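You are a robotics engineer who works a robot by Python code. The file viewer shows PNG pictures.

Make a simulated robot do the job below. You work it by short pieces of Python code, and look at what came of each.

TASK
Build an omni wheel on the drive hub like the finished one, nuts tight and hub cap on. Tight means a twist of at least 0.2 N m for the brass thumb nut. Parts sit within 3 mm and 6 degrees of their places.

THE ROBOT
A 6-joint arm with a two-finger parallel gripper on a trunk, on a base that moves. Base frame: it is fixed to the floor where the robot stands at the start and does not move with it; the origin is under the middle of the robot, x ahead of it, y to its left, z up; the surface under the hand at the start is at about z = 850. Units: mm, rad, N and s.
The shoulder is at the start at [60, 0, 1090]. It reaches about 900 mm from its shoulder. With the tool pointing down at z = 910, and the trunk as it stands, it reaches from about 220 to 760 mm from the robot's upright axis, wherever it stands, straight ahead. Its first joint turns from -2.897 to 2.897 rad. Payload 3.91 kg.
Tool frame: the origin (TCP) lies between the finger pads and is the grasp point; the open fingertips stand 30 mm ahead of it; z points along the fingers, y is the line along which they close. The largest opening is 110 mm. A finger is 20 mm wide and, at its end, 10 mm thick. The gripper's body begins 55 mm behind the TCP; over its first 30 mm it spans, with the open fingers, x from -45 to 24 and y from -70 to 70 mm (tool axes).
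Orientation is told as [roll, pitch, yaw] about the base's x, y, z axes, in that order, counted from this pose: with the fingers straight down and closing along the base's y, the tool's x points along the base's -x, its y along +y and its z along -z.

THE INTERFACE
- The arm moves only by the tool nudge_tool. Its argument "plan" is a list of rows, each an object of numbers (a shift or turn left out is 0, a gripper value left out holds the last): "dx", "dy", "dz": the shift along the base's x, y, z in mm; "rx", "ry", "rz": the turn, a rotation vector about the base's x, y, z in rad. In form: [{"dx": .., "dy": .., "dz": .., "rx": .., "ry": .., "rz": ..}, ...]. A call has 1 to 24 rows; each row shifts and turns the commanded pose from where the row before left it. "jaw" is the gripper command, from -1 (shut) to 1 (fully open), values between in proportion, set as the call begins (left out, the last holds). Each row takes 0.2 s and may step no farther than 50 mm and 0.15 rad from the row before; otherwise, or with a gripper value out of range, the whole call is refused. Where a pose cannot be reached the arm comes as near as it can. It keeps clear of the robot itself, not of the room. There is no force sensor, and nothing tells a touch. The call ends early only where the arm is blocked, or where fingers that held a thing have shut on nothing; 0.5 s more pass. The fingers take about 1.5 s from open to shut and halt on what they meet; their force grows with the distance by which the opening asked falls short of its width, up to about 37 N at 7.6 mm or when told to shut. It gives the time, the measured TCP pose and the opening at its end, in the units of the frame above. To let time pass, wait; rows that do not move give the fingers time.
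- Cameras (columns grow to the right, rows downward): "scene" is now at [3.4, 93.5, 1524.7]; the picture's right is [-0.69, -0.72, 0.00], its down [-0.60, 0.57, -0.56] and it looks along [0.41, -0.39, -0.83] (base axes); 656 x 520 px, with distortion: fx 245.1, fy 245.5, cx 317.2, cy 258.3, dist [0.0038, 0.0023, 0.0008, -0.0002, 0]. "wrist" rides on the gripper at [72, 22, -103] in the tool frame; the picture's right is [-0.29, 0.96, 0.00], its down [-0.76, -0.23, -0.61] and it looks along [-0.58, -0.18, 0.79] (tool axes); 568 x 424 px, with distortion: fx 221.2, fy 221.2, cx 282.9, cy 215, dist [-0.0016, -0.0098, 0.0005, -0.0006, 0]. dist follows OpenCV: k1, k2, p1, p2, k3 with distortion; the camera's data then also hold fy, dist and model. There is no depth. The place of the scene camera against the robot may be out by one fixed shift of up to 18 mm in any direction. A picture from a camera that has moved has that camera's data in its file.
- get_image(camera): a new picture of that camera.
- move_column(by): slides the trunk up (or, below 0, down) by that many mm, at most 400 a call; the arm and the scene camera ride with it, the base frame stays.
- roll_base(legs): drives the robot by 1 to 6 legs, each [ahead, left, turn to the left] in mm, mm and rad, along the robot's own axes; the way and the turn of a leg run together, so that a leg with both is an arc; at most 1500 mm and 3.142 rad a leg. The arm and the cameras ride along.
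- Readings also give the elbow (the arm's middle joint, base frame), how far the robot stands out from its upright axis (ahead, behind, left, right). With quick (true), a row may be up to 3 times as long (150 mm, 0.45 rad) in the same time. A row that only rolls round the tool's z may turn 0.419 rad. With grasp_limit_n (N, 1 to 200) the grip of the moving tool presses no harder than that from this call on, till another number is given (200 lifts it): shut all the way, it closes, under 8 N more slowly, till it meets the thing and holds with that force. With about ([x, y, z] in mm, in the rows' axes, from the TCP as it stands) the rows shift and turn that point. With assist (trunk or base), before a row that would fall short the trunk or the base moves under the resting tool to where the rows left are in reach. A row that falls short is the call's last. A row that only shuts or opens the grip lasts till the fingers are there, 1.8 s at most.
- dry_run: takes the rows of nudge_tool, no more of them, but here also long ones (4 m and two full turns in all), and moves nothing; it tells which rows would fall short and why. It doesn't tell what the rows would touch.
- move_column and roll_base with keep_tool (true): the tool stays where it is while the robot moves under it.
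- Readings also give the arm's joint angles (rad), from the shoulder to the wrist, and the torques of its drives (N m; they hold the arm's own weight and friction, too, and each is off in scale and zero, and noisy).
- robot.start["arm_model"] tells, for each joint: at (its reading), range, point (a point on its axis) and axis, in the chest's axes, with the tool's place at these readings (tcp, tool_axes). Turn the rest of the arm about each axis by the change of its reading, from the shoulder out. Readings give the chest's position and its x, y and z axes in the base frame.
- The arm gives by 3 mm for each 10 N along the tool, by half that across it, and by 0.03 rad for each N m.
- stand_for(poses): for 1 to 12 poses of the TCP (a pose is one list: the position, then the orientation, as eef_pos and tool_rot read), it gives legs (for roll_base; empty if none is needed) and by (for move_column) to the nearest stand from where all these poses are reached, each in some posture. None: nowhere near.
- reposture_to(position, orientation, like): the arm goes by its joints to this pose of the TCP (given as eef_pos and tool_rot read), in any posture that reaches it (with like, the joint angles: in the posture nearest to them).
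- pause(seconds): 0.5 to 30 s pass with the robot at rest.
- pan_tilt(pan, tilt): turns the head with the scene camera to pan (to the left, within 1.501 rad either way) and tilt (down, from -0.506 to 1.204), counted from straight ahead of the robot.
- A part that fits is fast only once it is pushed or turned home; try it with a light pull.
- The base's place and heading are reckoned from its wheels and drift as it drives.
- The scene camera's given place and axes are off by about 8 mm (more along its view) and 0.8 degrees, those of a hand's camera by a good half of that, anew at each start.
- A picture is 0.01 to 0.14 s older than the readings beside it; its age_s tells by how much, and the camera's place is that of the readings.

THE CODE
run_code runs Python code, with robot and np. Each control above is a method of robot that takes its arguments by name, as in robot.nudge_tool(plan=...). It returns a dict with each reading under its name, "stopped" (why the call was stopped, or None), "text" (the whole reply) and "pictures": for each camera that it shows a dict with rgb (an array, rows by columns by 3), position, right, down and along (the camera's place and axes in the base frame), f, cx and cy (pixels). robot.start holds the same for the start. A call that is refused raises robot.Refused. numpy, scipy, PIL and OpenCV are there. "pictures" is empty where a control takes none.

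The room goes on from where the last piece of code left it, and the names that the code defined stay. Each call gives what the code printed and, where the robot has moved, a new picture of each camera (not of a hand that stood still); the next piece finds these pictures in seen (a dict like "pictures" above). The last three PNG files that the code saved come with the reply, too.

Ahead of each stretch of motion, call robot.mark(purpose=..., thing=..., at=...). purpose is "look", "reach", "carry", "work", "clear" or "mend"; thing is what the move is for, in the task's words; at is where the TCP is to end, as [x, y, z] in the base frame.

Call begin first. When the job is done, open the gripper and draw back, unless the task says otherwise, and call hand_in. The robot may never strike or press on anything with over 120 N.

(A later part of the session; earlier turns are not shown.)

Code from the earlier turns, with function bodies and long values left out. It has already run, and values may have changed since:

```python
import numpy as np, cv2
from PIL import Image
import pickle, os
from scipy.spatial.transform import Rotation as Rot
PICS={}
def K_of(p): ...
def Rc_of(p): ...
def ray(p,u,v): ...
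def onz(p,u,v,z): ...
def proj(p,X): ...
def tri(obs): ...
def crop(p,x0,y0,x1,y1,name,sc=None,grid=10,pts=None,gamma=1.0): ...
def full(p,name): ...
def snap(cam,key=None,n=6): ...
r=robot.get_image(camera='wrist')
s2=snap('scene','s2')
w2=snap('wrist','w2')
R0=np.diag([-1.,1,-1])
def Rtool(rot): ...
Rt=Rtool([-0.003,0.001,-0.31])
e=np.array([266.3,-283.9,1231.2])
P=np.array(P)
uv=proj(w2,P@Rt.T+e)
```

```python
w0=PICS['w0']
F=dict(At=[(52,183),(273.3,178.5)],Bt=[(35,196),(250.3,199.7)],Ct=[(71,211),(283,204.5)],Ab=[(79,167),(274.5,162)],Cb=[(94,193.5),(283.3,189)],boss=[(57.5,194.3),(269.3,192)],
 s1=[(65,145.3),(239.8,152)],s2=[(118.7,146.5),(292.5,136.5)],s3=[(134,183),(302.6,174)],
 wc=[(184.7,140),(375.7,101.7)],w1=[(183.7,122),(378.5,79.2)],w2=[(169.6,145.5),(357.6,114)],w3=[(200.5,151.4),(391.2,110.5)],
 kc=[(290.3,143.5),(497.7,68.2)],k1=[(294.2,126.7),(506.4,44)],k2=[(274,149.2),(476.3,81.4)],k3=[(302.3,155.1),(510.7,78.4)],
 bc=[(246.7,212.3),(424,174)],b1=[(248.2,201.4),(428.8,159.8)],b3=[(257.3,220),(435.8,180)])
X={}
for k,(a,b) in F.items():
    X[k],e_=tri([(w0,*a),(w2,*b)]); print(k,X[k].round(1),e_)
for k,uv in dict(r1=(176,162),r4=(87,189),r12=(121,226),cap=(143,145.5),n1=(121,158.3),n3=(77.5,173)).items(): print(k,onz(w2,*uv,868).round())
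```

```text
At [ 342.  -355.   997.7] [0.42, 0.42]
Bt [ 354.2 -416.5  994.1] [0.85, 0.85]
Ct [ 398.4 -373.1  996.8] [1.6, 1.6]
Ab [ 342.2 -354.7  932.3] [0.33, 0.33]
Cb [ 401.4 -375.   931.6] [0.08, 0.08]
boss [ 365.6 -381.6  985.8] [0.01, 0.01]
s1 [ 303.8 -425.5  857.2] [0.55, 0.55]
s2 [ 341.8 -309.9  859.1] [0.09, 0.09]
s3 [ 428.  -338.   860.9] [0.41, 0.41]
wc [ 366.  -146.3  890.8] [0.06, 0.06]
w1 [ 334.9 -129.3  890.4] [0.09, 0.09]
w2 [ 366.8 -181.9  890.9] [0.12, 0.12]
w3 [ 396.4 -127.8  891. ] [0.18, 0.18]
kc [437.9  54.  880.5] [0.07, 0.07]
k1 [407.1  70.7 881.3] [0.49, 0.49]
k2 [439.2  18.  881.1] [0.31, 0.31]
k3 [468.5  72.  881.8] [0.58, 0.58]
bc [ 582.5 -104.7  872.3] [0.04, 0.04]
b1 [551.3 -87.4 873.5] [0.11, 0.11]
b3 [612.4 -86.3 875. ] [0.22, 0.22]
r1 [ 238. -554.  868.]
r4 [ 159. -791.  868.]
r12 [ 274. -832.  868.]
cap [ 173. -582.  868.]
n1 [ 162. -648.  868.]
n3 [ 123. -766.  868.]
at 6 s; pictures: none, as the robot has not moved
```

```python
CAM_T=np.array([72.4,22.6,-103.2]); 
def _orth(R):
    u,_,vt=np.linalg.svd(R); return u@vt
CAM_R=_orth(np.array([[-0.2903,0.957,0],[-0.759,-0.2303,-0.6088],[-0.5828,-0.1768,0.7933]]))
def virt(pos,yaw):
    Rt=Rtool([0,0,yaw]); R=CAM_R@Rt.T
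    p=dict(w2); p['position']=np.array(pos)+Rt@CAM_T; p['right'],p['down'],p['along']=R; return p
ST=dict(pos=np.array([266.3,-283.8,1231.0]),R=Rot.from_euler('xyz',[0,0,-0.310]),last=None)
LOG=[]
def rows_for(wps,v=42.,w=0.135,blend=25.,acc=16.,vend=None):
    # wps: list of (pos, yaw or [r,p,y]); rounded corners, eased speed
    P=[np.r_[ST['pos'],ST['R'].as_euler('xyz')]]
    P[0][5]=ST.get('yaw',P[0][5])
    for p,y in wps:
        ro=P[-1][3:].copy()
        if y is not None:
            if np.ndim(y)==0: ro[2]=y
            else: ro=np.array(y,float)
        P.append(np.r_[np.array(p,float),ro])
    P=np.array(P); Wt=np.r_[1,1,1,[v/w]*3]
    pts=[P[0]]
    for i in range(1,len(P)-1):
        a,b,c=P[i-1],P[i],P[i+1]; la=np.linalg.norm((b-a)*Wt); lc=np.linalg.norm((c-b)*Wt)
        bl=blend[i-1] if np.ndim(blend) else blend
        A=b+(a-b)*min(bl,la/2)/max(la,1e-9); C=b+(c-b)*min(bl,lc/2)/max(lc,1e-9)
        for t in np.linspace(0,1,12): pts.append((1-t)**2*A+2*t*(1-t)*b+t*t*C)
    pts.append(P[-1]); pts=np.array(pts)
    sl=np.r_[0,np.cumsum(np.linalg.norm(np.diff(pts,axis=0)*Wt,axis=1))]; L=sl[-1]
    n=1
    while True:
        k=np.arange(n); st=np.minimum(v,np.minimum(acc*(k+.75),(vend or acc)*(n-k-.4)))
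        if st.sum()>=L: break
        n+=1
    ss=np.r_[0,np.cumsum(st)]*L/st.sum()
    Q=np.array([np.interp(ss,sl,pts[:,j]) for j in range(6)]).T; Q[-1]=P[-1]
    rows=[]
    for a,b in zip(Q[:-1],Q[1:]):
        rv=(Rot.from_euler('xyz',b[3:])*Rot.from_euler('xyz',a[3:]).inv()).as_rotvec(); d=b[:3]-a[:3]
        rows.append(dict(dx=float(d[0]),dy=float(d[1]),dz=float(d[2]),rx=float(rv[0]),ry=float(rv[1]),rz=float(rv[2])))
    return rows,Q
def jaw_of(wd): return float(np.clip(wd/55.-1,-1,1))
def rep(r,tag=''):
    ST['last']=r; LOG.append((tag,ST['pos'].copy(),ST.get('yaw'),{k:v for k,v in r.items() if k not in('pictures',)}))
    print(tag,'t',r['time'],'cmd',ST['pos'].round(1),round(ST.get('yaw',0),3),'got',r['eef_pos'],r['tool_rot'],'err',(np.array(r['eef_pos'])-ST['pos']).round(1),'grip',r['grip_width'],'tq',r['joint torques'],('STOP '+str(r['stopped'])) if r['stopped'] else '')
def go(wps,width=None,tag='',lim=None,**kw):
    rows,Q=rows_for(wps,**kw)
    for i in range(0,len(rows),24):
        a=dict(plan=rows[i:i+24])
        if width is not None and i==0: a['jaw']=jaw_of(width)
        if lim is not None: a['grasp_limit_n']=lim
        r=robot.nudge_tool(**a)
        q=Q[min(i+24,len(rows))]; ST['pos']=q[:3].copy(); ST['R']=Rot.from_euler('xyz',q[3:]); ST['yaw']=q[5]
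        if r['stopped']: print(r['text']); break
    rep(r,tag); return r
def grip(width,lim=None,tag='grip'):
    a=dict(plan=[{}],jaw=jaw_of(width))
    if lim is not None: a['grasp_limit_n']=lim
    r=robot.nudge_tool(**a); rep(r,tag); return r
def snap(cam,key=None,n=5):
    acc=None;ps=[]
    for i in range(n+1):
        p=robot.get_image(camera=cam)['pictures'][cam]
        if i==0: continue
        acc=p['rgb'].astype(float) if acc is None else acc+p['rgb']; ps.append(p['position'])
    p=dict(p); p['rgbf']=(acc/n).astype(np.float32); p['rgb']=(acc/n).round().astype(np.uint8); p['spread']=np.ptp(ps,axis=0)
    p['cmd']=ST['pos'].copy(); p['cmdR']=ST['R'].as_euler('xyz')
    if ST['last']:
        for k in ('eef_pos','tool_rot','grip_width','joint angles','chest position','chest axes'): p[k]=np.array(ST['last'][k])
    if key: PICS[key]=p
    return p
H=np.array([365.5,-381.5])
def circ(c,r,z,n=48): 
    a=np.linspace(0,2*np.pi,n,endpoint=False); return np.c_[c[0]+r*np.cos(a),c[1]+r*np.sin(a),np.full(n,z)]
M=np.vstack([circ(H,45,930),[X[k] for k in X],circ(X['wc'],88,890),circ(X['kc'],88,880),circ(X['bc'],88,872),circ([670,-270],88,895)])
ims=[]
for pos,yaw in [((365,-285,1085),-.25),((350,-335,1090),-.28),((405,-130,1010),-.12),((438,54,970),.017)]:
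    p=virt(pos,yaw); im=(w2['rgb']*.7).astype(np.uint8)
    for u,v in proj(p,M):
        if abs(u)<2000 and abs(v)<2000: cv2.circle(im,(int(u),int(v)),1,(0,255,0),-1)
    ims.append(im)
Image.fromarray(np.vstack([np.hstack(ims[:2]),np.hstack(ims[2:])])).save('a.png')
a=robot.get_image(camera='wrist')['pictures']['wrist']['rgb'].astype(float); b=robot.get_image(camera='wrist')['pictures']['wrist']['rgb'].astype(float); print((a-b).std())
```

```text
4.3327545859925385
at 6 s; pictures: a.png
```

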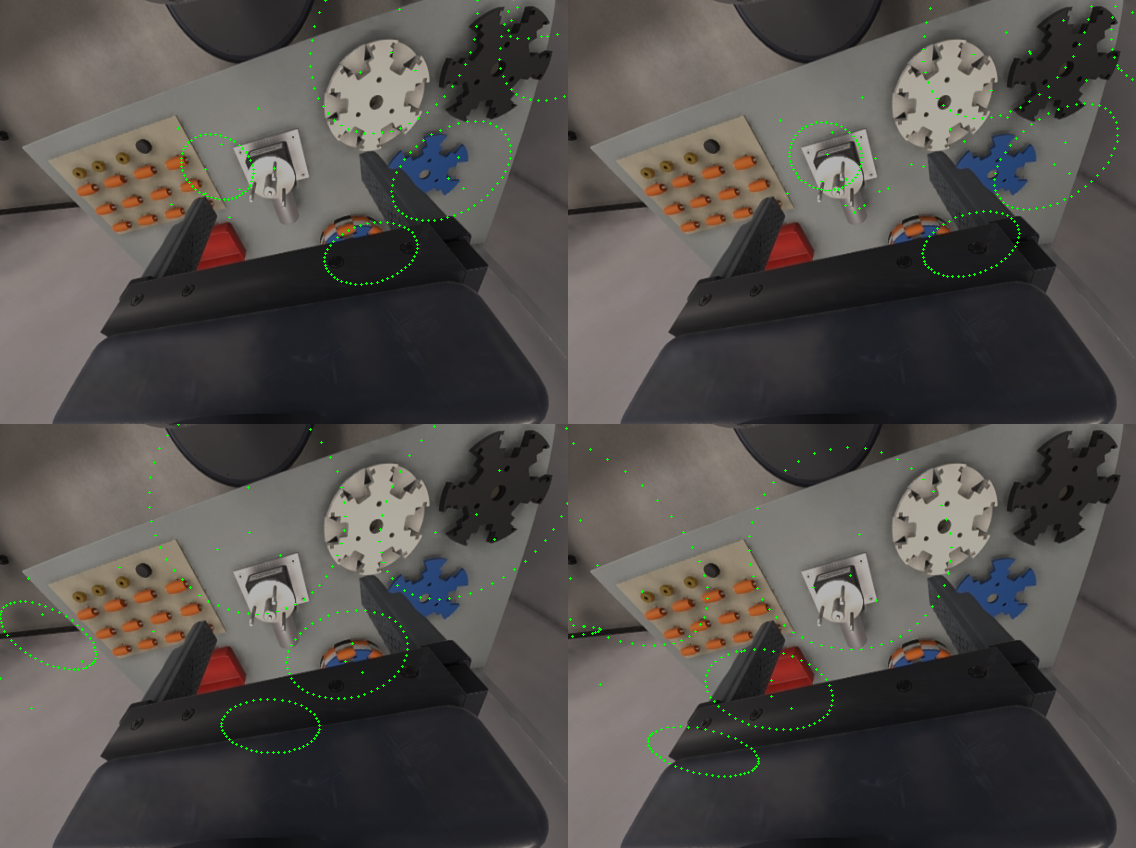

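```python
ST['last']=None
PICS['w2']=w2=snap('wrist',n=8); w2.update(eef_pos=np.array([266.3,-283.9,1231.2]),tool_rot=np.array([-0.003,0.001,-0.31])); PICS['s2']=s2=snap('scene',n=8)
robot.mark(purpose="reach",thing="black wheel plate",at=[438,54,898])
r=go([((365,-275,1075),-.25)],tag='pass hub'); print(r['text'])
w3=snap('wrist','w3',8); s3=snap('scene','s3',8); print(w3['spread'])
crop(w3,140,60,300,220,'a'); crop(s3,240,160,380,285,'b')
```

```text
pass hub t 8.5 cmd [ 365. -275. 1075.] -0.25 got [364.6, -274.5, 1078.2] [-0.002, 0.004, -0.248] err [-0.4  0.5  3.2] grip 110.2 tq [0.15, -12.33, 0.6, -6.52, 0.05, 0.12, -0.05] 
time: 8.5
eef_pos: [364.6, -274.5, 1078.2]
tool_rot: [-0.002, 0.004, -0.248]
grip_width: 110.2
joint angles: [-0.26, 0.358, 0.0, 1.616, 0.0, 1.171, 0.199]
joint torques: [0.15, -12.33, 0.6, -6.52, 0.05, 0.12, -0.05]
elbow: [68.9, -259.2, 1440.3]
joints allow a turn about the tool's z of: [2.793, -3.142]
trunk travel left (down, up): [-530.0, 60.0]
robot x, y, heading: [-88.2, -237.2, -0.306]
stands out: [492.0, 296.0, 296.0, 296.0]
chest position: [-87.3, -238.3, 1089.1]
chest axes: [[0.9524, -0.3048, -0.0005], [0.3048, 0.9524, -0.0006], [0.0006, 0.0005, 1.0]]
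head pan, tilt: [-0.15, 0.951]
[0. 0. 0.]
at 9 s; pictures: scene, wrist, a.png, b.png
```

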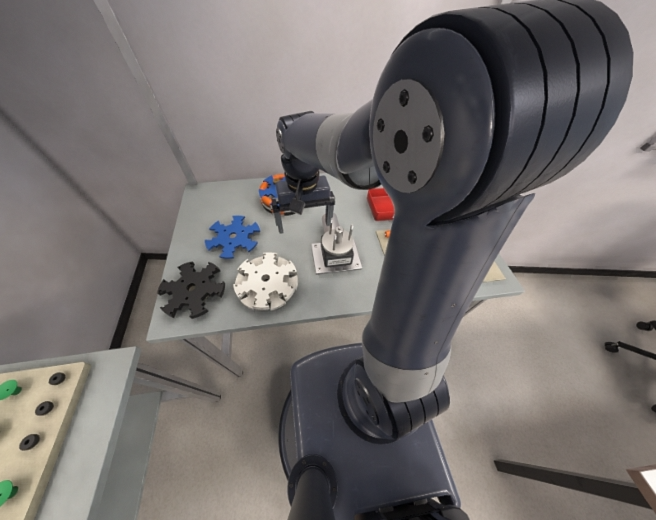

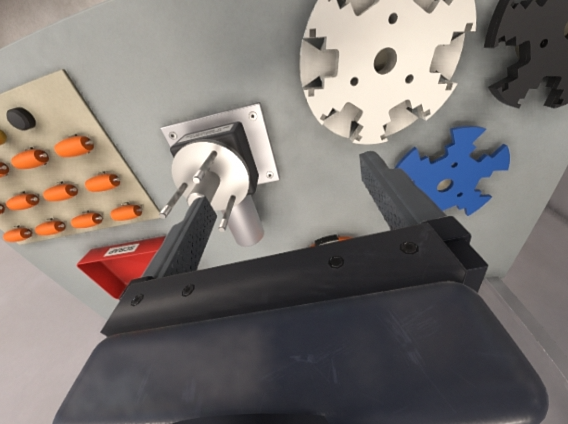

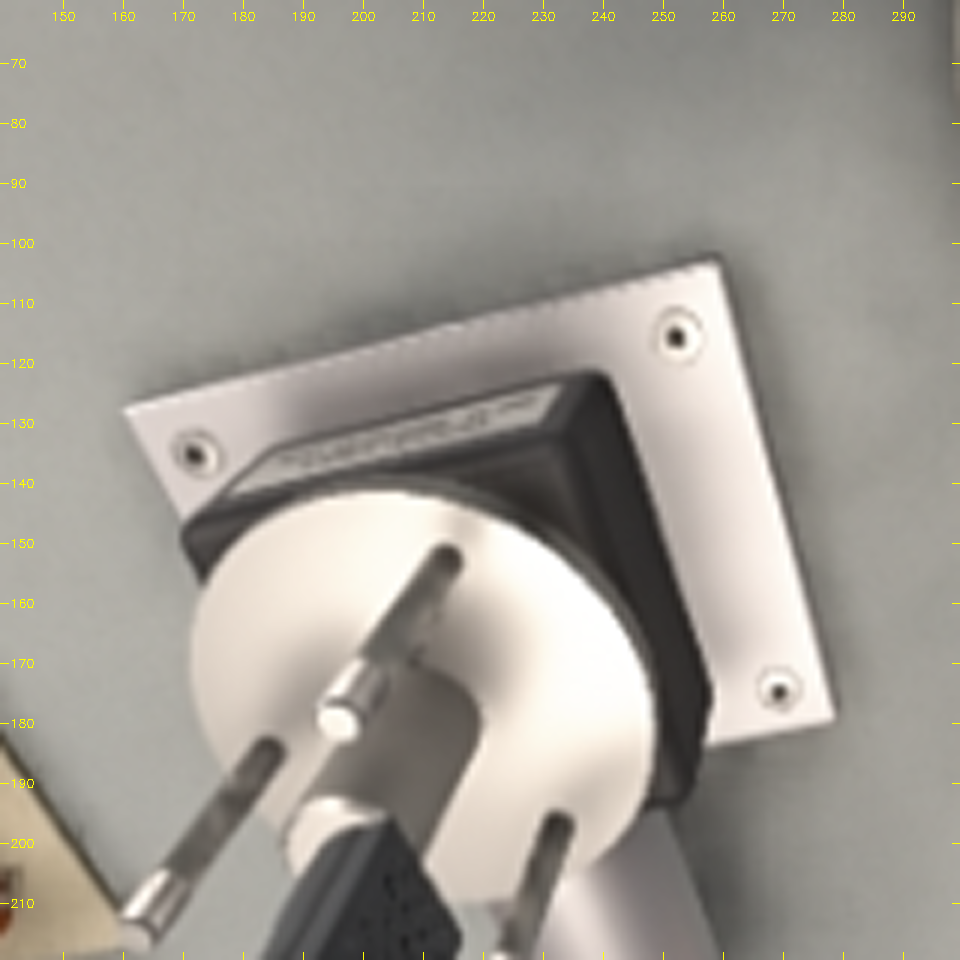

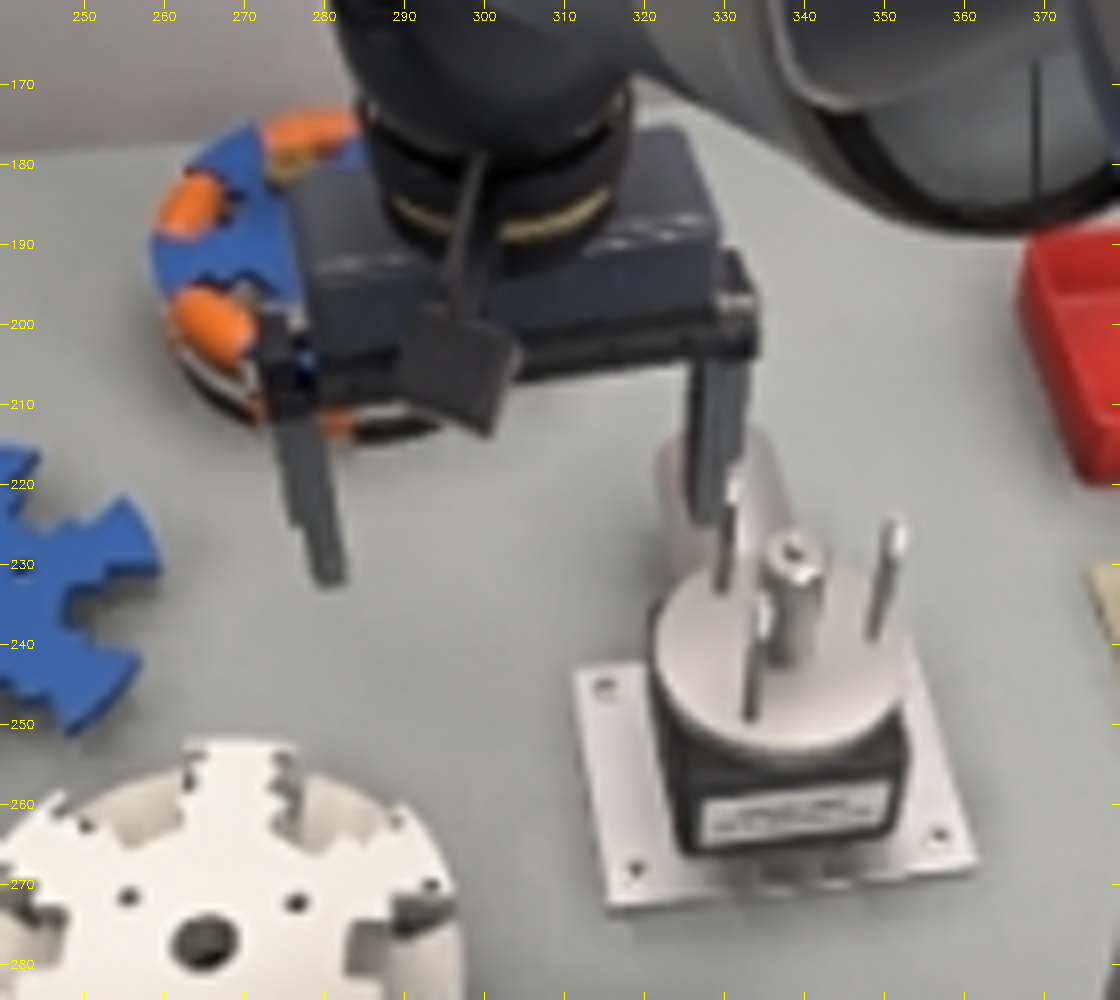

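```python
def tcp_of(p):
    Rt=Rc_of(p).T@CAM_R; return p['position']-Rt@CAM_T, Rot.from_matrix(Rt@R0).as_euler('xyz')
for k in('w0','w2','w3'): print(k,[a.round(4) for a in tcp_of(PICS[k])])
print([a.round(4) for a in tcp_of(seen['wrist'])])
r=go([((405,-95,1015),-.1)],tag='pass white')
w4=snap('wrist','w4',8); s4=snap('scene','s4',8); print([a.round(4) for a in tcp_of(w4)])
full(w4,'a'); full(w3,'b')
```

```text
w0 [array([ 351.7137,   64.0401, 1231.1746]), array([-0.0012,  0.0007, -0.0004])]
w2 [array([ 266.0524, -283.33  , 1230.8053]), array([ 0.0008,  0.0011, -0.3106])]
w3 [array([ 365.0225, -276.0114, 1075.7149]), array([ 2.000e-04,  3.900e-03, -2.488e-01])]
[array([ 365.0225, -276.0114, 1075.7149]), array([ 2.000e-04,  3.900e-03, -2.488e-01])]
pass white t 10.3 cmd [ 405.  -95. 1015.] -0.1 got [405.4, -96.7, 1016.7] [0.001, 0.003, -0.102] err [ 0.4 -1.7  1.7] grip 110.2 tq [0.48, -16.63, 0.42, -6.17, 0.11, -0.03, -0.06] 
[array([ 405.8537,  -96.1826, 1016.456 ]), array([-0.0006,  0.0022, -0.1032])]
at 10 s; pictures: scene, wrist, a.png, b.png
```

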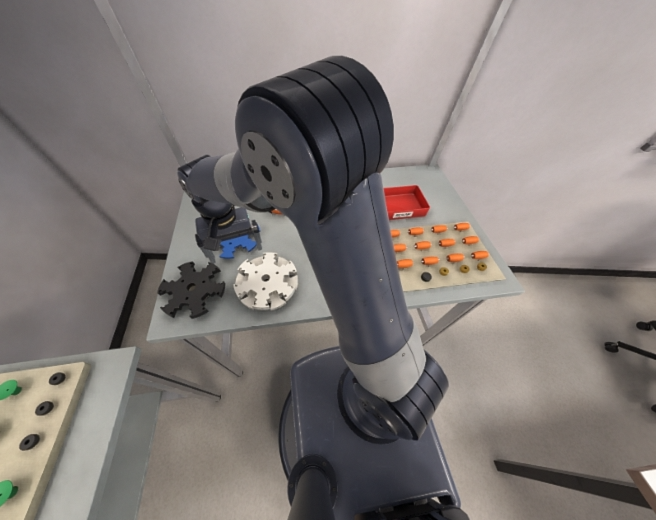

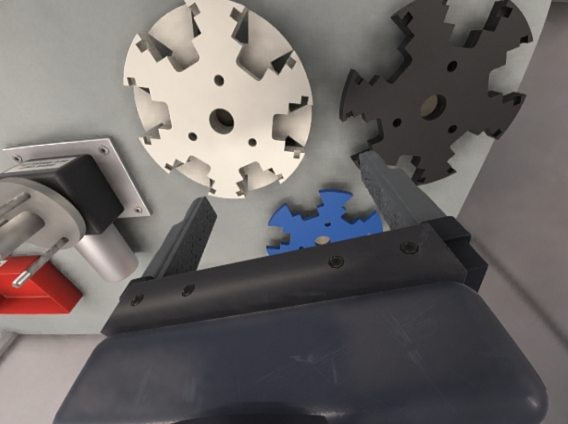

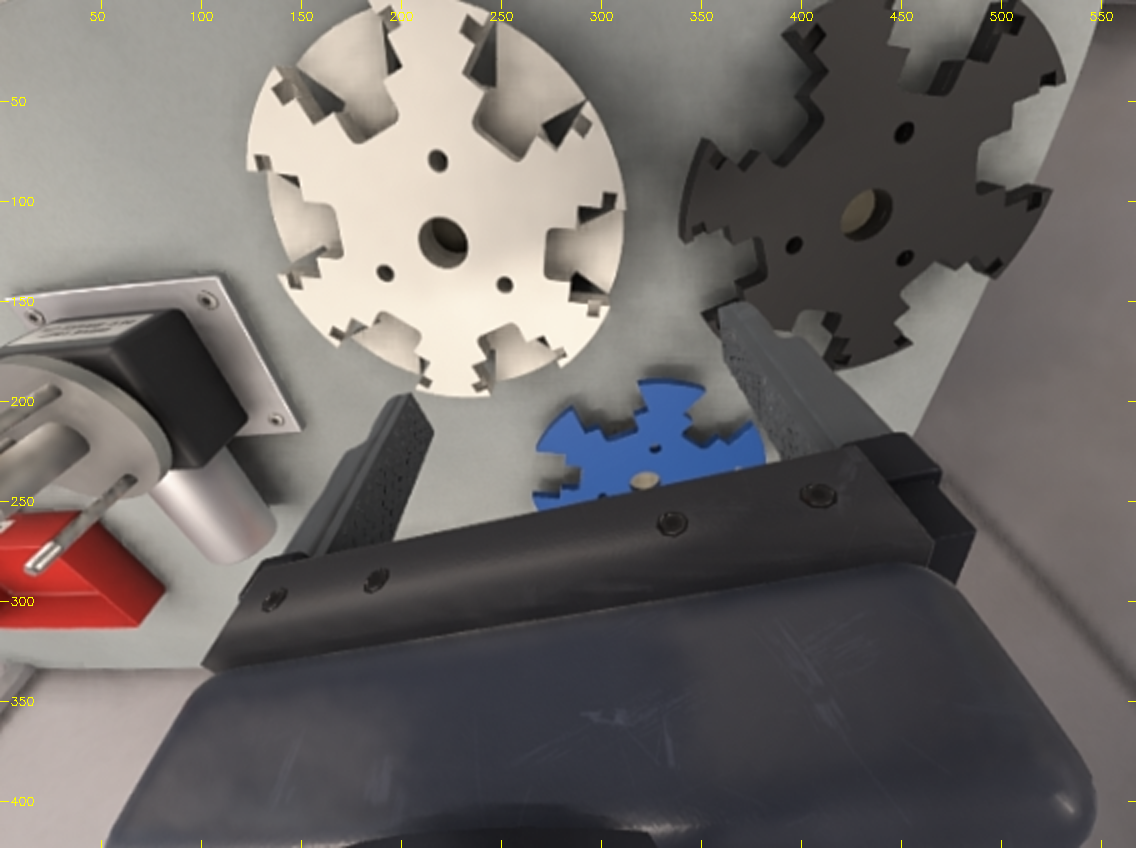

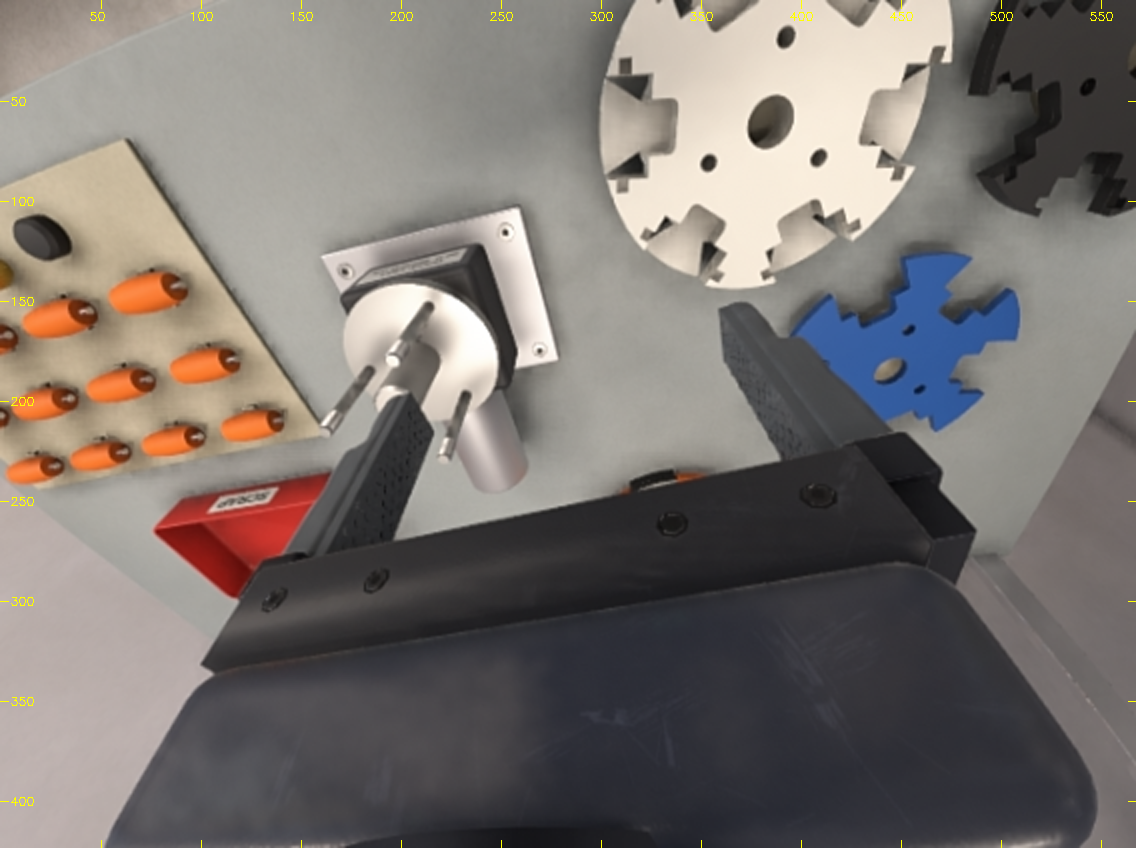

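```python
r=go([((436,50,975),.017),((437,53,945),.017)],tag='above black',blend=30)
w5=snap('wrist','w5',8); s5=snap('scene','s5',8); print([a.round(4) for a in tcp_of(w5)])
crop(w5,120,0,440,260,'a',gamma=.6)
```

```text
above black t 12.1 cmd [437.  53. 945.] 0.017 got [437.0, 53.8, 946.7] [0.004, 0.003, 0.014] err [0.  0.8 1.7] grip 110.2 tq [0.15, -21.58, 0.56, -6.49, 0.11, -0.02, -0.06] 
[array([436.4484,  52.7883, 946.5998]), array([0.0027, 0.0047, 0.0155])]
at 12 s; pictures: scene, wrist, a.png
```

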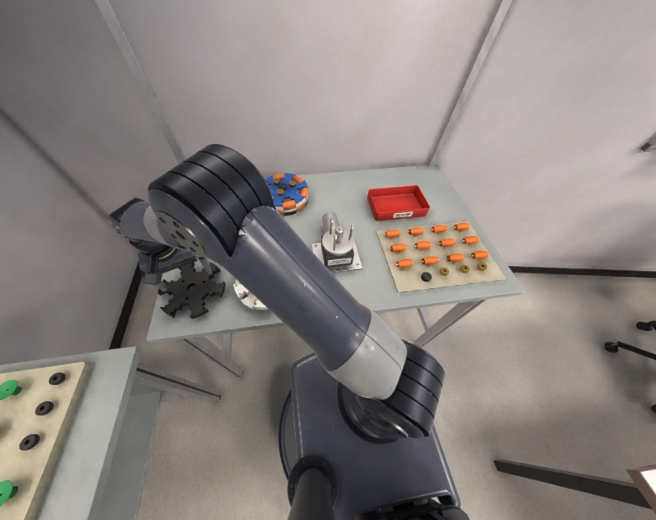

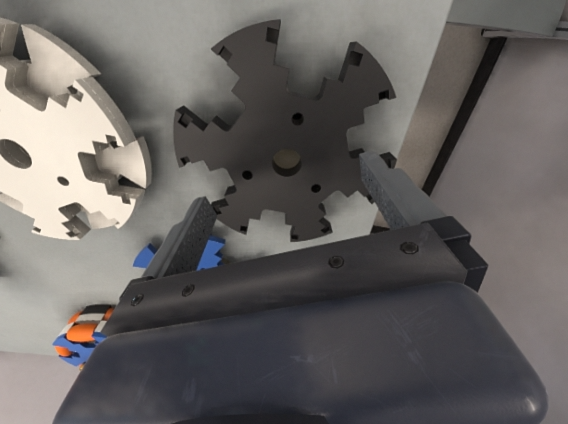

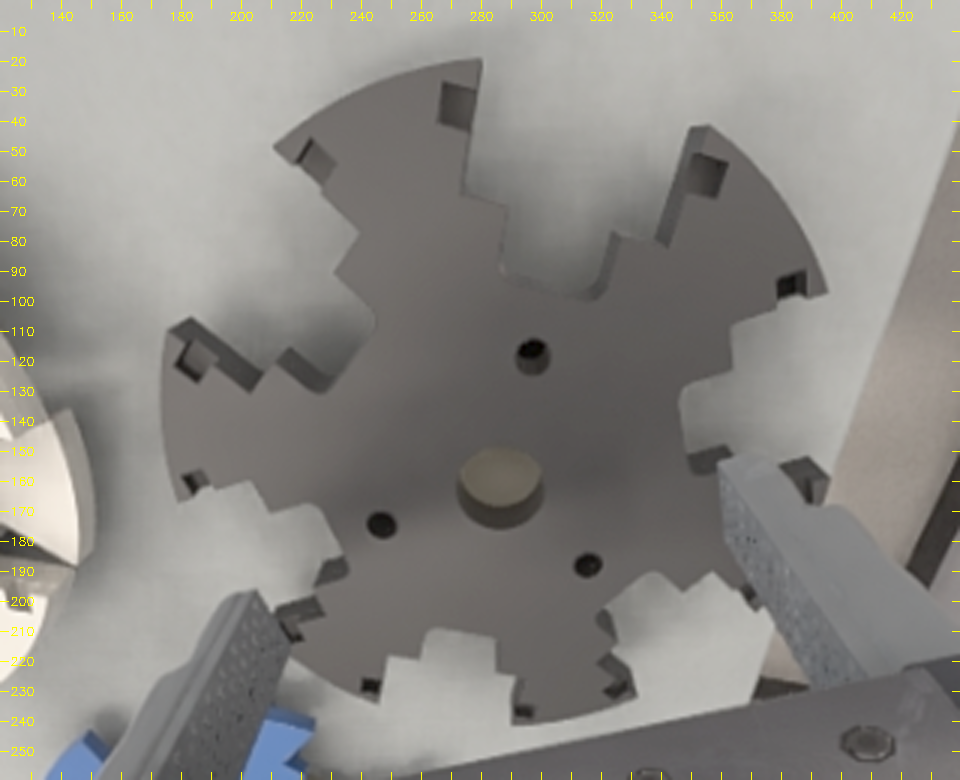

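```python
from scipy.optimize import least_squares
from scipy.ndimage import map_coordinates, gaussian_filter1d
def imf(p): return p['rgbf'] if 'rgbf' in p else p['rgb'].astype(np.float32)
def rays(p,uv):
    xy=cv2.undistortPoints(np.array(uv,float).reshape(-1,1,2),K_of(p),np.array(p['dist'],float))[:,0]
    d=np.c_[xy,np.ones(len(xy))]@Rc_of(p); return d/np.linalg.norm(d,axis=1)[:,None]
def onzs(p,uv,z):
    d=rays(p,uv); o=np.array(p['position']); return o+d*((z-o[2])/d[:,2])[:,None]
def edges(p,uv,nrm,rng=2.5):
    im=imf(p); t=np.arange(-rng-1,rng+1.01,.125)
    Pp=uv[:,None,:]+t[None,:,None]*nrm[:,None,:]
    v=np.stack([map_coordinates(im[...,c],[Pp[...,1],Pp[...,0]],order=3,mode='nearest') for c in range(3)],-1)
    g=np.linalg.norm(gaussian_filter1d(v,3,axis=1,order=1),axis=-1)*8; g[:,np.abs(t)>rng]=0
    i=g.argmax(1); ok=(np.abs(t[i])<rng-.1)&(uv[:,0]>3)&(uv[:,1]>3)&(uv[:,0]<im.shape[1]-4)&(uv[:,1]<im.shape[0]-4)
    return uv+t[i][:,None]*nrm, g.max(1)*ok
def fit_circle(p,uv0,z,r,rng=2.5,n=40,fixr=False,thr=6):
    c=onz(p,*uv0,z)[:2]
    for it in range(3):
        uv=proj(p,circ(c,r,z,n)); tg=np.roll(uv,-1,0)-np.roll(uv,1,0); nr=np.c_[tg[:,1],-tg[:,0]]; nr/=np.linalg.norm(nr,axis=1)[:,None]
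        e,g=edges(p,uv,nr,rng if it==0 else 1.5); ok=g>thr
        Xw=onzs(p,e[ok],z)[:,:2]
        f=least_squares(lambda q:np.r_[np.linalg.norm(Xw-q[:2],axis=1)-(r if fixr else q[2]),1e-3*(q[2]-r)],np.r_[c,r],loss='soft_l1',f_scale=.15)
        c=f.x[:2]; r=r if fixr else f.x[2]
    return proj(p,[np.r_[c,z]])[0],r,float(np.median(np.abs(f.fun))),int(ok.sum())
def dark(p,uv,rad=2.5):
    g=imf(p).mean(-1); u,v=uv
    for it in range(5):
        yy,xx=np.mgrid[-rad:rad+.01:.25,-rad:rad+.01:.25]; m=xx**2+yy**2<=rad**2
        a=map_coordinates(g,[yy+v,xx+u],order=3); wv=np.clip(np.percentile(a[m],45)-a,0,None)*m
        u+=(wv*xx).sum()/wv.sum(); v+=(wv*yy).sum()/wv.sum()
    return np.array([u,v])
OBS={}
guess={'w0':{k:F[k][0] for k in F if k[0] in 'wkbs' and k!='boss'},'w2':{k:F[k][1] for k in F if k[0] in 'wkbs' and k!='boss'},
'w3':dict(wc=(384.5,60),w1=(392.3,18),w2=(353.5,81),w3=(408.5,78.5),k2=(543.3,43),bc=(444,184.5),b1=(453.8,164),b3=(459.3,194.3),s1=(171.7,135.3),s2=(252.2,115.7),s3=(269.2,174.8)),
'w4':dict(wc=(221,120.5),w1=(218.2,79.7),w2=(192,136),w3=(251.8,141.8),kc=(432.7,106.3),k1=(451.4,65.5),k2=(396.4,122),k3=(451.8,128.5),b1=(327.3,223.8),s1=(16.7,158),s2=(103,149.3),s3=(137.5,209.3)),
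'w5':dict(kc=(286.3,162.3),k1=(297.2,118.5),k2=(246.7,174.5),k3=(315.5,187.7),w3=(63,180.5),wc=(13,153))}
for k,gs in guess.items():
    p=PICS[k]
    for n,uv in gs.items():
        if n[0]=='s': OBS[k,n]=dark(p,uv); print(k,n,OBS[k,n].round(2)); continue
        z=dict(w=888,k=878,b=870)[n[0]]
        q=fit_circle(p,uv,z,11.5 if n[1]=='c' else 4.2,thr=3); OBS[k,n]=q[0]; print(k,n,q[0].round(2),(q[0]-uv).round(1),np.round(q[1:],2))
```

```text
w0 s1 [ 64.79 145.38]
w0 s2 [118.56 146.8 ]
w0 s3 [133.96 183.35]
w0 wc [184.69 140.32] [-0.   0.3] [1.19e+01 1.00e-02 4.00e+01]
w0 w1 [183.76 122.26] [0.1 0.3] [ 3.92  0.23 40.  ]
w0 w2 [169.62 145.74] [0.  0.2] [ 3.85  0.04 40.  ]
w0 w3 [200.53 151.62] [0.  0.2] [3.82e+00 2.00e-02 4.00e+01]
w0 kc [290.2  144.19] [-0.1  0.7] [11.84  0.39 39.  ]
w0 k1 [294.3  126.94] [0.1 0.2] [4.15e+00 2.00e-02 4.00e+01]
w0 k2 [274.09 149.46] [0.1 0.3] [ 3.77  0.24 40.  ]
w0 k3 [302.35 155.24] [0.  0.1] [ 3.79  0.23 40.  ]
w0 bc [246.93 211.69] [ 0.2 -0.6] [10.15  0.45 40.  ]
w0 b1 [248.19 201.59] [-0.   0.2] [3.66e+00 2.00e-02 4.00e+01]
w0 b3 [257.3  220.02] [0. 0.] [3.49e+00 2.00e-02 4.00e+01]
w2 s1 [239.87 152.11]
w2 s2 [292.58 136.73]
w2 s3 [302.64 174.22]
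w2 wc [375.85 102.02] [0.2 0.3] [1.215e+01 2.000e-02 4.000e+01]
w2 w1 [378.61  79.45] [0.1 0.3] [4.11e+00 1.00e-02 4.00e+01]
w2 w2 [357.72 114.17] [0.1 0.2] [ 4.17  0.18 40.  ]
w2 w3 [391.31 110.7 ] [0.1 0.2] [ 4.13  0.04 40.  ]
w2 kc [497.91  68.57] [0.2 0.4] [12.23  0.19 39.  ]
w2 k1 [506.45  44.21] [0.  0.2] [ 4.21  0.17 40.  ]
w2 k2 [476.48  81.52] [0.2 0.1] [4.31e+00 1.00e-02 4.00e+01]
w2 k3 [510.97  78.58] [0.3 0.2] [ 4.21  0.2  40.  ]
w2 bc [423.69 173.58] [-0.3 -0.4] [ 9.84  0.39 40.  ]
w2 b1 [428.84 160.14] [0.  0.3] [ 3.51  0.31 40.  ]
w2 b3 [435.79 180.09] [-0.   0.1] [ 3.74  0.31 40.  ]
w3 wc [384.86  60.86] [0.4 0.9] [1.223e+01 2.000e-02 4.000e+01]
w3 w1 [392.54  18.15] [0.2 0.1] [4.38e+00 1.00e-02 4.00e+01]
w3 w2 [353.91  81.13] [0.4 0.1] [ 4.34  0.1  40.  ]
w3 w3 [408.89  78.56] [0.4 0.1] [4.36e+00 1.00e-02 4.00e+01]
w3 k2 [543.53  43.  ] [ 0.2 -0. ] [4.36e+00 1.00e-02 4.00e+01]
w3 bc [443.55 184.17] [-0.5 -0.3] [ 9.57  0.51 39.  ]
w3 b1 [454.14 164.74] [0.3 0.7] [ 3.96  0.17 40.  ]
w3 b3 [459.31 194.34] [0. 0.] [ 4.05  0.19 40.  ]
w3 s1 [171.87 135.43]
w3 s2 [252.19 115.79]
w3 s3 [269.4  175.11]
w4 wc [221.22 121.39] [0.2 0.9] [1.221e+01 2.000e-02 4.000e+01]
w4 w1 [218.55  80.09] [0.4 0.4] [4.38e+00 1.00e-02 4.00e+01]
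w4 w2 [192.24 136.29] [0.2 0.3] [4.33e+00 1.00e-02 4.00e+01]
w4 w3 [251.99 142.01] [0.2 0.2] [4.26e+00 3.00e-02 4.00e+01]
w4 kc [432.86 107.35] [0.2 1.1] [12.25  0.1  40.  ]
w4 k1 [451.68  65.97] [0.3 0.5] [4.31e+00 3.00e-02 4.00e+01]
w4 k2 [396.63 122.29] [0.2 0.3] [4.29e+00 2.00e-02 4.00e+01]
w4 k3 [452.09 128.7 ] [0.3 0.2] [4.24e+00 1.00e-02 4.00e+01]
w4 b1 [327.23 224.17] [-0.1  0.4] [ 3.82  0.25 40.  ]
w4 s1 [ 16.17 158.55]
w4 s2 [102.67 150.23]
w4 s3 [137.02 210.26]
w5 kc [286.42 162.92] [0.1 0.6] [12.2   0.11 39.  ]
w5 k1 [297.19 118.79] [-0.   0.3] [ 4.34  0.08 40.  ]
w5 k2 [246.8  174.76] [0.1 0.3] [ 4.34  0.08 40.  ]
w5 k3 [315.55 188.06] [0.1 0.4] [ 4.27  0.11 40.  ]
w5 w3 [ 62.73 180.79] [-0.3  0.3] [4.34e+00 1.00e-02 4.00e+01]
w5 wc [ 13.98 153.95] [1.  0.9] [12.17  0.08 29.  ]
at 12 s; pictures: none, as the robot has not moved
```

```python
np.set_printoptions(suppress=True,linewidth=160)
for k in list(OBS):
    if k[1]=='bc': del OBS[k]
CAL=np.zeros(6); DP={}
def tool_of(p,dp=None):
    Rt=Rc_of(p).T@CAM_R; t=np.array(p['position'])-Rt@CAM_T
    if dp is not None: t=t+dp[:3]; Rt=Rot.from_rotvec(dp[3:]).as_matrix()@Rt
    return t,Rt
def cam_from(p,t,Rt,cal=None):
    cal=CAL if cal is None else cal
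    q=dict(p); q['position']=t+Rt@(CAM_T+cal[:3]); R=CAM_R@Rot.from_rotvec(cal[3:6]).as_matrix()@Rt.T
    q['right'],q['down'],q['along']=R; q['t']=t; q['Rt']=Rt; return q
def cor(k,cal=None,dp='auto'):
    p=PICS[k] if isinstance(k,str) else k
    if isinstance(dp,str): dp=DP.get(k) if isinstance(k,str) else None
    return cam_from(p,*tool_of(p,dp),cal)
def toolcam(p,cal=None): return cam_from(p,np.zeros(3),np.eye(3),cal)
FING=[([10,-55,30],(205,196)),([-10,-55,30],(216.7,215.5)),([10,55,30],(358.8,154)),([-10,55,30],(361.5,180))]
FLINE=[([10,-55],(162.5,276.5)),([-10,-55],(196,270.5)),([10,55],(410,224)),([-10,55],(390.5,230))]
def fing_res(cal,hw=10,hy=55,tz=30):
    q=toolcam(w2,cal); r=[]
    for Xp,uv in FING: r+=list(proj(q,[np.array(Xp)*[hw/10,hy/55,tz/30]])[0]-uv)
    for (x,y),uv in FLINE:
        a,b=proj(q,[[x*hw/10,y*hy/55,30],[x*hw/10,y*hy/55,-20]]); d=(b-a)/np.linalg.norm(b-a); r.append(d[0]*(uv[1]-a[1])-d[1]*(uv[0]-a[0]))
    return np.array(r)
PT={}
def BA(wf=0.,verbose=True,extra=None):
    global CAL
    ks=sorted({k for k,n in OBS}); ns=sorted({n for k,n in OBS if sum((kk,n) in OBS for kk in ks)>1})
    for n in ns:
        if n not in PT: PT[n]=tri([(cor(k),*OBS[k,n]) for k in ks if (k,n) in OBS])[0]
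    x0=np.r_[CAL,np.concatenate([DP.get(k,np.zeros(6)) for k in ks]),np.concatenate([PT[n] for n in ns])]
    idx={k:[i for i,n in enumerate(ns) if (k,n) in OBS] for k in ks}; uv={k:np.array([OBS[k,ns[i]] for i in idx[k]]) for k in ks}
    def f(x,det=False):
        cal=x[:6]; Xp=x[6+6*len(ks):].reshape(-1,3); r=[cal/np.r_[4,4,4,.008,.008,.008]]; D={}
        for j,k in enumerate(ks):
            dp=x[6+6*j:12+6*j]; r.append(dp/(np.r_[5,5,.4,.0015,.0015,.01] if k=='w0' else np.r_[.4,.4,.4,.0015,.0015,.0015]))
            if idx[k]:
                e=proj(cor(k,cal,dp),Xp[idx[k]])-uv[k]; D[k]=e; r.append(e.ravel()/.12)
        if wf: r.append(fing_res(cal)*wf)
        if extra: r.append(extra(cal,dict(zip(ns,Xp))))
        return D if det else np.concatenate(r)
    so=least_squares(f,x0,x_scale='jac',loss='soft_l1',f_scale=2.5); x=so.x
    sd=np.sqrt(np.diag(np.linalg.inv(so.jac.T@so.jac)))
    CAL=x[:6].copy()
    for j,k in enumerate(ks): DP[k]=x[6+6*j:12+6*j]
    for i,n in enumerate(ns): PT[n]=x[6+6*len(ks):].reshape(-1,3)[i]
    print('CAL',CAL.round(4),'sd',sd[:6].round(4),'finger res',fing_res(CAL).round(1))
    if verbose:
        for k,e in f(x,True).items(): print(k,DP[k].round(4),'rms',np.sqrt((e**2).mean()).round(3))
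        for n in ns: print(n,PT[n].round(2))
BA(0)
so=least_squares(lambda x:np.r_[fing_res(x[:6],x[6],x[7],30)/.4,x[:6]/np.r_[4,4,4,.008,.008,.008],(x[6]-10)/1,(x[7]-55)/.3],np.r_[np.zeros(6),10,55]); print(so.x.round(4),fing_res(so.x[:6],*so.x[6:]).round(1))
BA(1.5)
```

```text
CAL [-2.4674 -2.0382 -0.0653 -0.0016 -0.0003 -0.0009] sd [2.7747 3.6767 3.9989 0.0017 0.0034 0.0035] finger res [ -0.5  -7.2   1.1  -4.6   7.2 -10.6   6.7  -7.9  -5.4  -1.7  18.2  13.7]
w0 [-0.9182  2.6444 -0.0161 -0.      0.0006  0.0046] rms 0.08
w2 [ 0.0348 -0.4545 -0.1411 -0.0006  0.0001  0.0004] rms 0.059
w3 [-0.0629  0.3667  0.3394 -0.0001  0.0001  0.0012] rms 0.038
w4 [-0.1984  0.1695 -0.0286  0.0004 -0.0004 -0.0001] rms 0.033
w5 [ 0.2346 -0.115  -0.1383  0.0003 -0.0002 -0.0017] rms 0.028
b1 [557.6  -89.85 867.16]
b3 [619.91 -88.47 867.31]
k1 [410.94  70.39 874.89]
k2 [443.43  17.08 875.29]
k3 [473.26  72.06 875.18]
kc [442.58  53.15 874.9 ]
s1 [ 306.53 -430.98  853.93]
s2 [ 345.21 -314.88  854.43]
s3 [ 432.62 -343.7   855.64]
w1 [ 337.98 -132.33  885.59]
w2 [ 370.58 -185.61  885.88]
w3 [ 400.34 -130.72  885.84]
wc [ 369.66 -149.54  885.79]
[ 3.3904  0.6235 -3.1313  0.0045 -0.005   0.0069  9.716  54.933 ] [-0.3 -0.4  0.3  0.5  0.1  0.  -0.2 -0.1  0.  -0.1 -0.5  0.6]
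CAL [ 3.4608  1.9747 -2.5379 -0.0022 -0.0025  0.0004] sd [0.3977 0.292  0.6141 0.0015 0.0029 0.0021] finger res [-0.3 -0.5  0.7  0.9  0.4 -0.7  0.3  0.  -0.6  0.3 -0.8  0.4]
w0 [ 0.0268  2.6475 -0.2952  0.0007  0.0008  0.0048] rms 0.081
w2 [ 0.1105 -0.7444 -0.2407 -0.0016  0.      0.0002] rms 0.062
w3 [-0.2311  0.2423  0.4342 -0.0006  0.0003  0.0011] rms 0.04
w4 [-0.1798  0.1945  0.0804  0.0004 -0.0004 -0.0001] rms 0.034
w5 [ 0.3055  0.156   0.0387  0.0003 -0.0002 -0.0017] rms 0.027
b1 [550.86 -84.94 870.15]
b3 [613.   -83.47 870.1 ]
k1 [404.51  74.54 878.11]
k2 [436.95  21.45 878.48]
k3 [466.62  76.29 878.25]
kc [436.06  57.4  878.06]
s1 [ 301.07 -425.28  857.61]
s2 [ 339.46 -309.48  858.05]
s3 [ 426.62 -338.09  859.05]
w1 [ 332.09 -127.55  889.11]
w2 [ 364.64 -180.6   889.34]
w3 [ 394.22 -125.86  889.19]
wc [ 363.67 -144.66  889.22]
at 12 s; pictures: none, as the robot has not moved
```

```python
def rect(q,c,z,half,ang=0.,sc=5,name=None,gamma=1.,grid=10,marks=None):
    # plan view: picture right = direction ang, picture up = ang+90deg
    n=int(2*half*sc); a=(np.arange(n)+.5)/sc-half; A,B=np.meshgrid(a,-a)
    e1=np.array([np.cos(ang),np.sin(ang)]); e2=np.array([-e1[1],e1[0]])
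    Xp=np.stack([c[0]+A*e1[0]+B*e2[0],c[1]+A*e1[1]+B*e2[1],np.full_like(A,z)],-1).reshape(-1,3)
    cc=(Xp-q['position'])@Rc_of(q).T; x,y=cc[:,0]/cc[:,2],cc[:,1]/cc[:,2]; k1,k2,p1,p2,_=q['dist']; r2=x*x+y*y; g=1+k1*r2+k2*r2*r2
    u=q['f']*(x*g+2*p1*x*y+p2*(r2+2*x*x))+q['cx']; v=q['fy']*(y*g+p1*(r2+2*y*y)+2*p2*x*y)+q['cy']
    im=cv2.remap(imf(q),u.reshape(n,n).astype(np.float32),v.reshape(n,n).astype(np.float32),cv2.INTER_CUBIC)
    im=(255*np.clip(im/255,0,1)**gamma).astype(np.uint8)
    if grid:
        ov=im.copy()
        for g_ in np.arange(-(half//grid)*grid,half+.1,grid):
            t=int(round((g_+half)*sc-.5)); col=(255,0,0) if g_==0 else (255,255,0)
            cv2.line(ov,(t,0),(t,n),col,1); cv2.line(ov,(0,t),(n,t),col,1)
        im=cv2.addWeighted(ov,.3,im,.7,0)
        for g_ in np.arange(-(half//grid)*grid,half+.1,grid):
            t=int(round((g_+half)*sc-.5)); cv2.putText(im,str(int(g_)),(t-8,12),0,.35,(255,255,0),1); cv2.putText(im,str(int(-g_)),(2,t+4),0,.35,(255,255,0),1)
    if name: Image.fromarray(im).save(name+'.png')
    return im
def plate_pose(pre):
    Pp=np.array([PT[pre+str(i)] for i in(1,2,3)]); c=Pp.mean(0); d=Pp-c
    an=np.degrees(np.arctan2(d[:,1],d[:,0])); print(pre,c.round(2),an.round(2),np.linalg.norm(d,axis=1).round(2)); return c,np.radians(np.mean(an%120))
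kc,ka=plate_pose('k'); wc,wa=plate_pose('w')
rect(cor('w5'),kc,kc[2],100,ka+np.pi/3,name='a',gamma=.6)
rect(cor('w4'),wc,wc[2],100,wa+np.pi/6,name='b',gamma=1.3);
```

```text
k [436.02  57.43 878.28] [151.5  -88.53  31.66] [35.86 35.99 35.94]
w [ 363.65 -144.67  889.21] [151.52 -88.42  31.6 ] [35.9  35.94 35.89]
at 12 s; pictures: a.png, b.png
```

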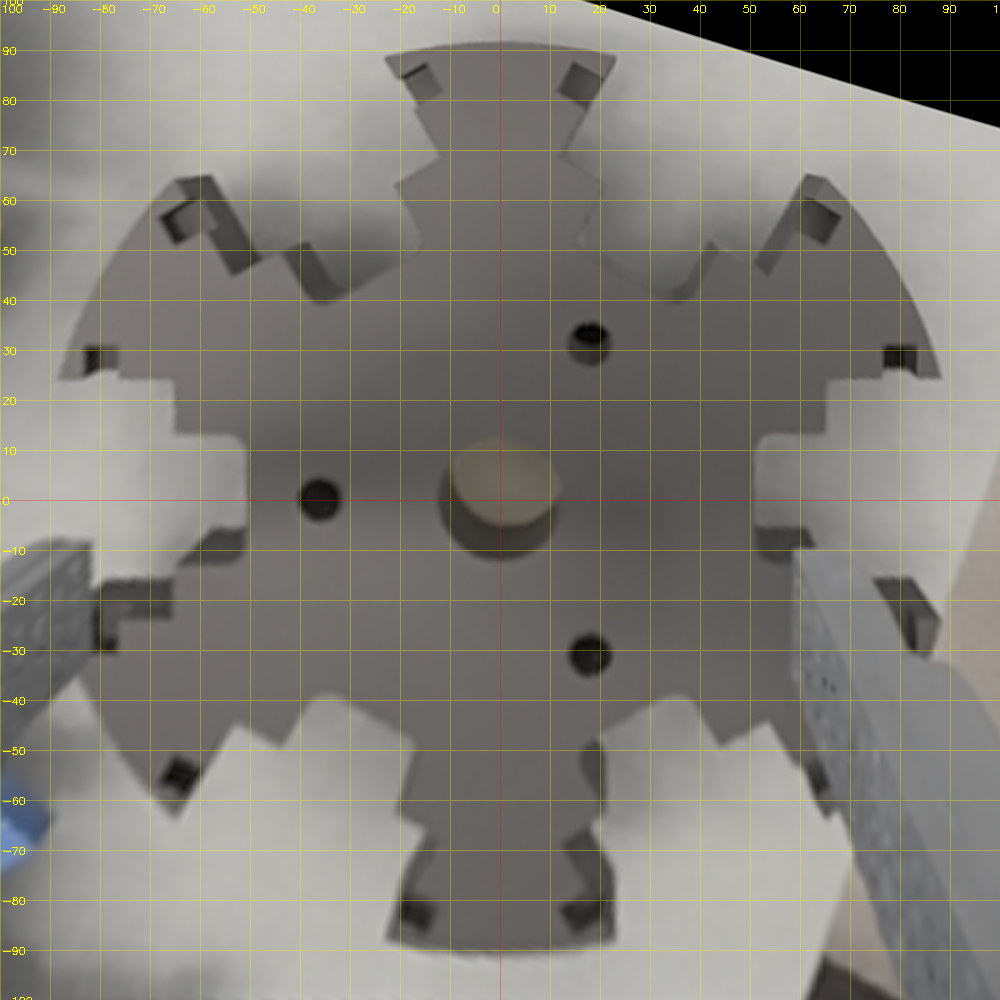

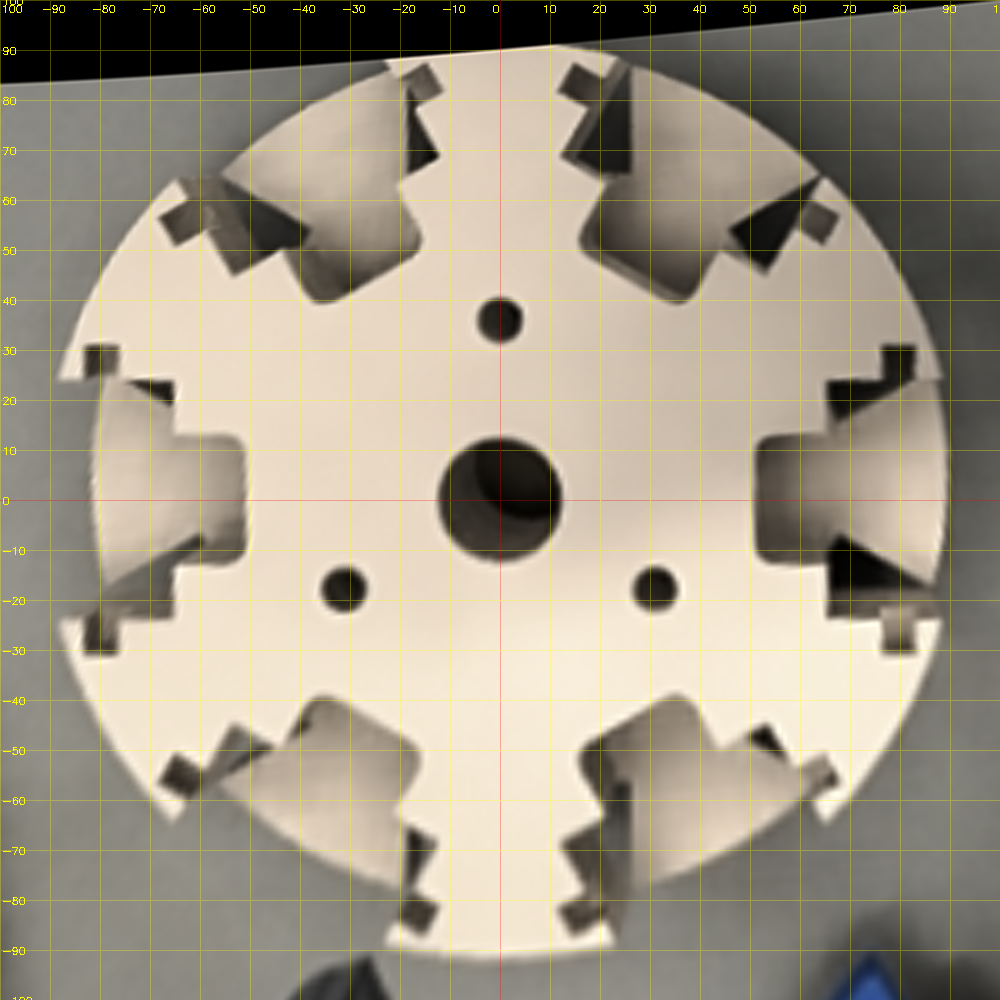

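```python
robot.mark(purpose="reach",thing="black wheel plate",at=[436,57.4,892])
r=go([((436.0,57.4,922),.028),((436.0,57.4,891.5),.028)],tag='down black',blend=8,v=16,acc=9)
w6=snap('wrist','w6',8); print([a.round(4) for a in tcp_of(w6)])
def add_holes(k,names,z=None):
    q=cor(k)
    for n in names:
        uv=proj(q,[PT[n]])[0]
        if n[0]=='s': OBS[k,n]=dark(q,uv); print(k,n,(OBS[k,n]-uv).round(2)); continue
        f=fit_circle(q,uv,PT[n][2],12.2 if n[1]=='c' else 4.3,thr=2); OBS[k,n]=f[0]; print(k,n,(f[0]-uv).round(2),np.round(f[1:],2))
add_holes('w6',['k1','k2','k3','kc']); BA(1.5,False); print(cor('w6')['t'],DP['w6']); kc,ka=plate_pose('k')
crop(w6,120,40,440,280,'a',gamma=.6)
```

```text
down black t 13.5 cmd [436.   57.4 891.5] 0.028 got [435.8, 57.9, 891.3] [-0.002, 0.002, 0.028] err [-0.2  0.5 -0.2] grip 110.2 tq [-0.5, -21.7, 0.46, -5.83, 0.01, 0.01, 0.02] 
[array([437.3684,  56.1677, 890.5976]), array([-0.001 ,  0.0017,  0.0299])]
w6 k1 [0.73 2.71] [ 4.47  0.07 40.  ]
w6 k2 [1.56 1.57] [ 4.41  0.09 40.  ]
w6 k3 [0.56 1.32] [ 4.34  0.08 40.  ]
w6 kc [0.84 1.81] [12.35  0.11 39.  ]
CAL [ 3.6209  2.115  -2.2219 -0.0026 -0.0003 -0.0007] sd [0.3931 0.285  0.6051 0.0013 0.0028 0.0022] finger res [-0.5 -0.5  0.6  0.9  0.4 -0.9  0.4 -0.1 -0.4  0.4 -0.9  0.4]
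[436.49607935  56.08949932 890.77154537] [-0.8723087  -0.0782159   0.17393308 -0.00015655  0.00001382 -0.00064355]
k [437.07  57.48 877.74] [151.55 -88.52  31.61] [35.92 35.99 35.99]
at 14 s; pictures: scene, wrist, a.png
```

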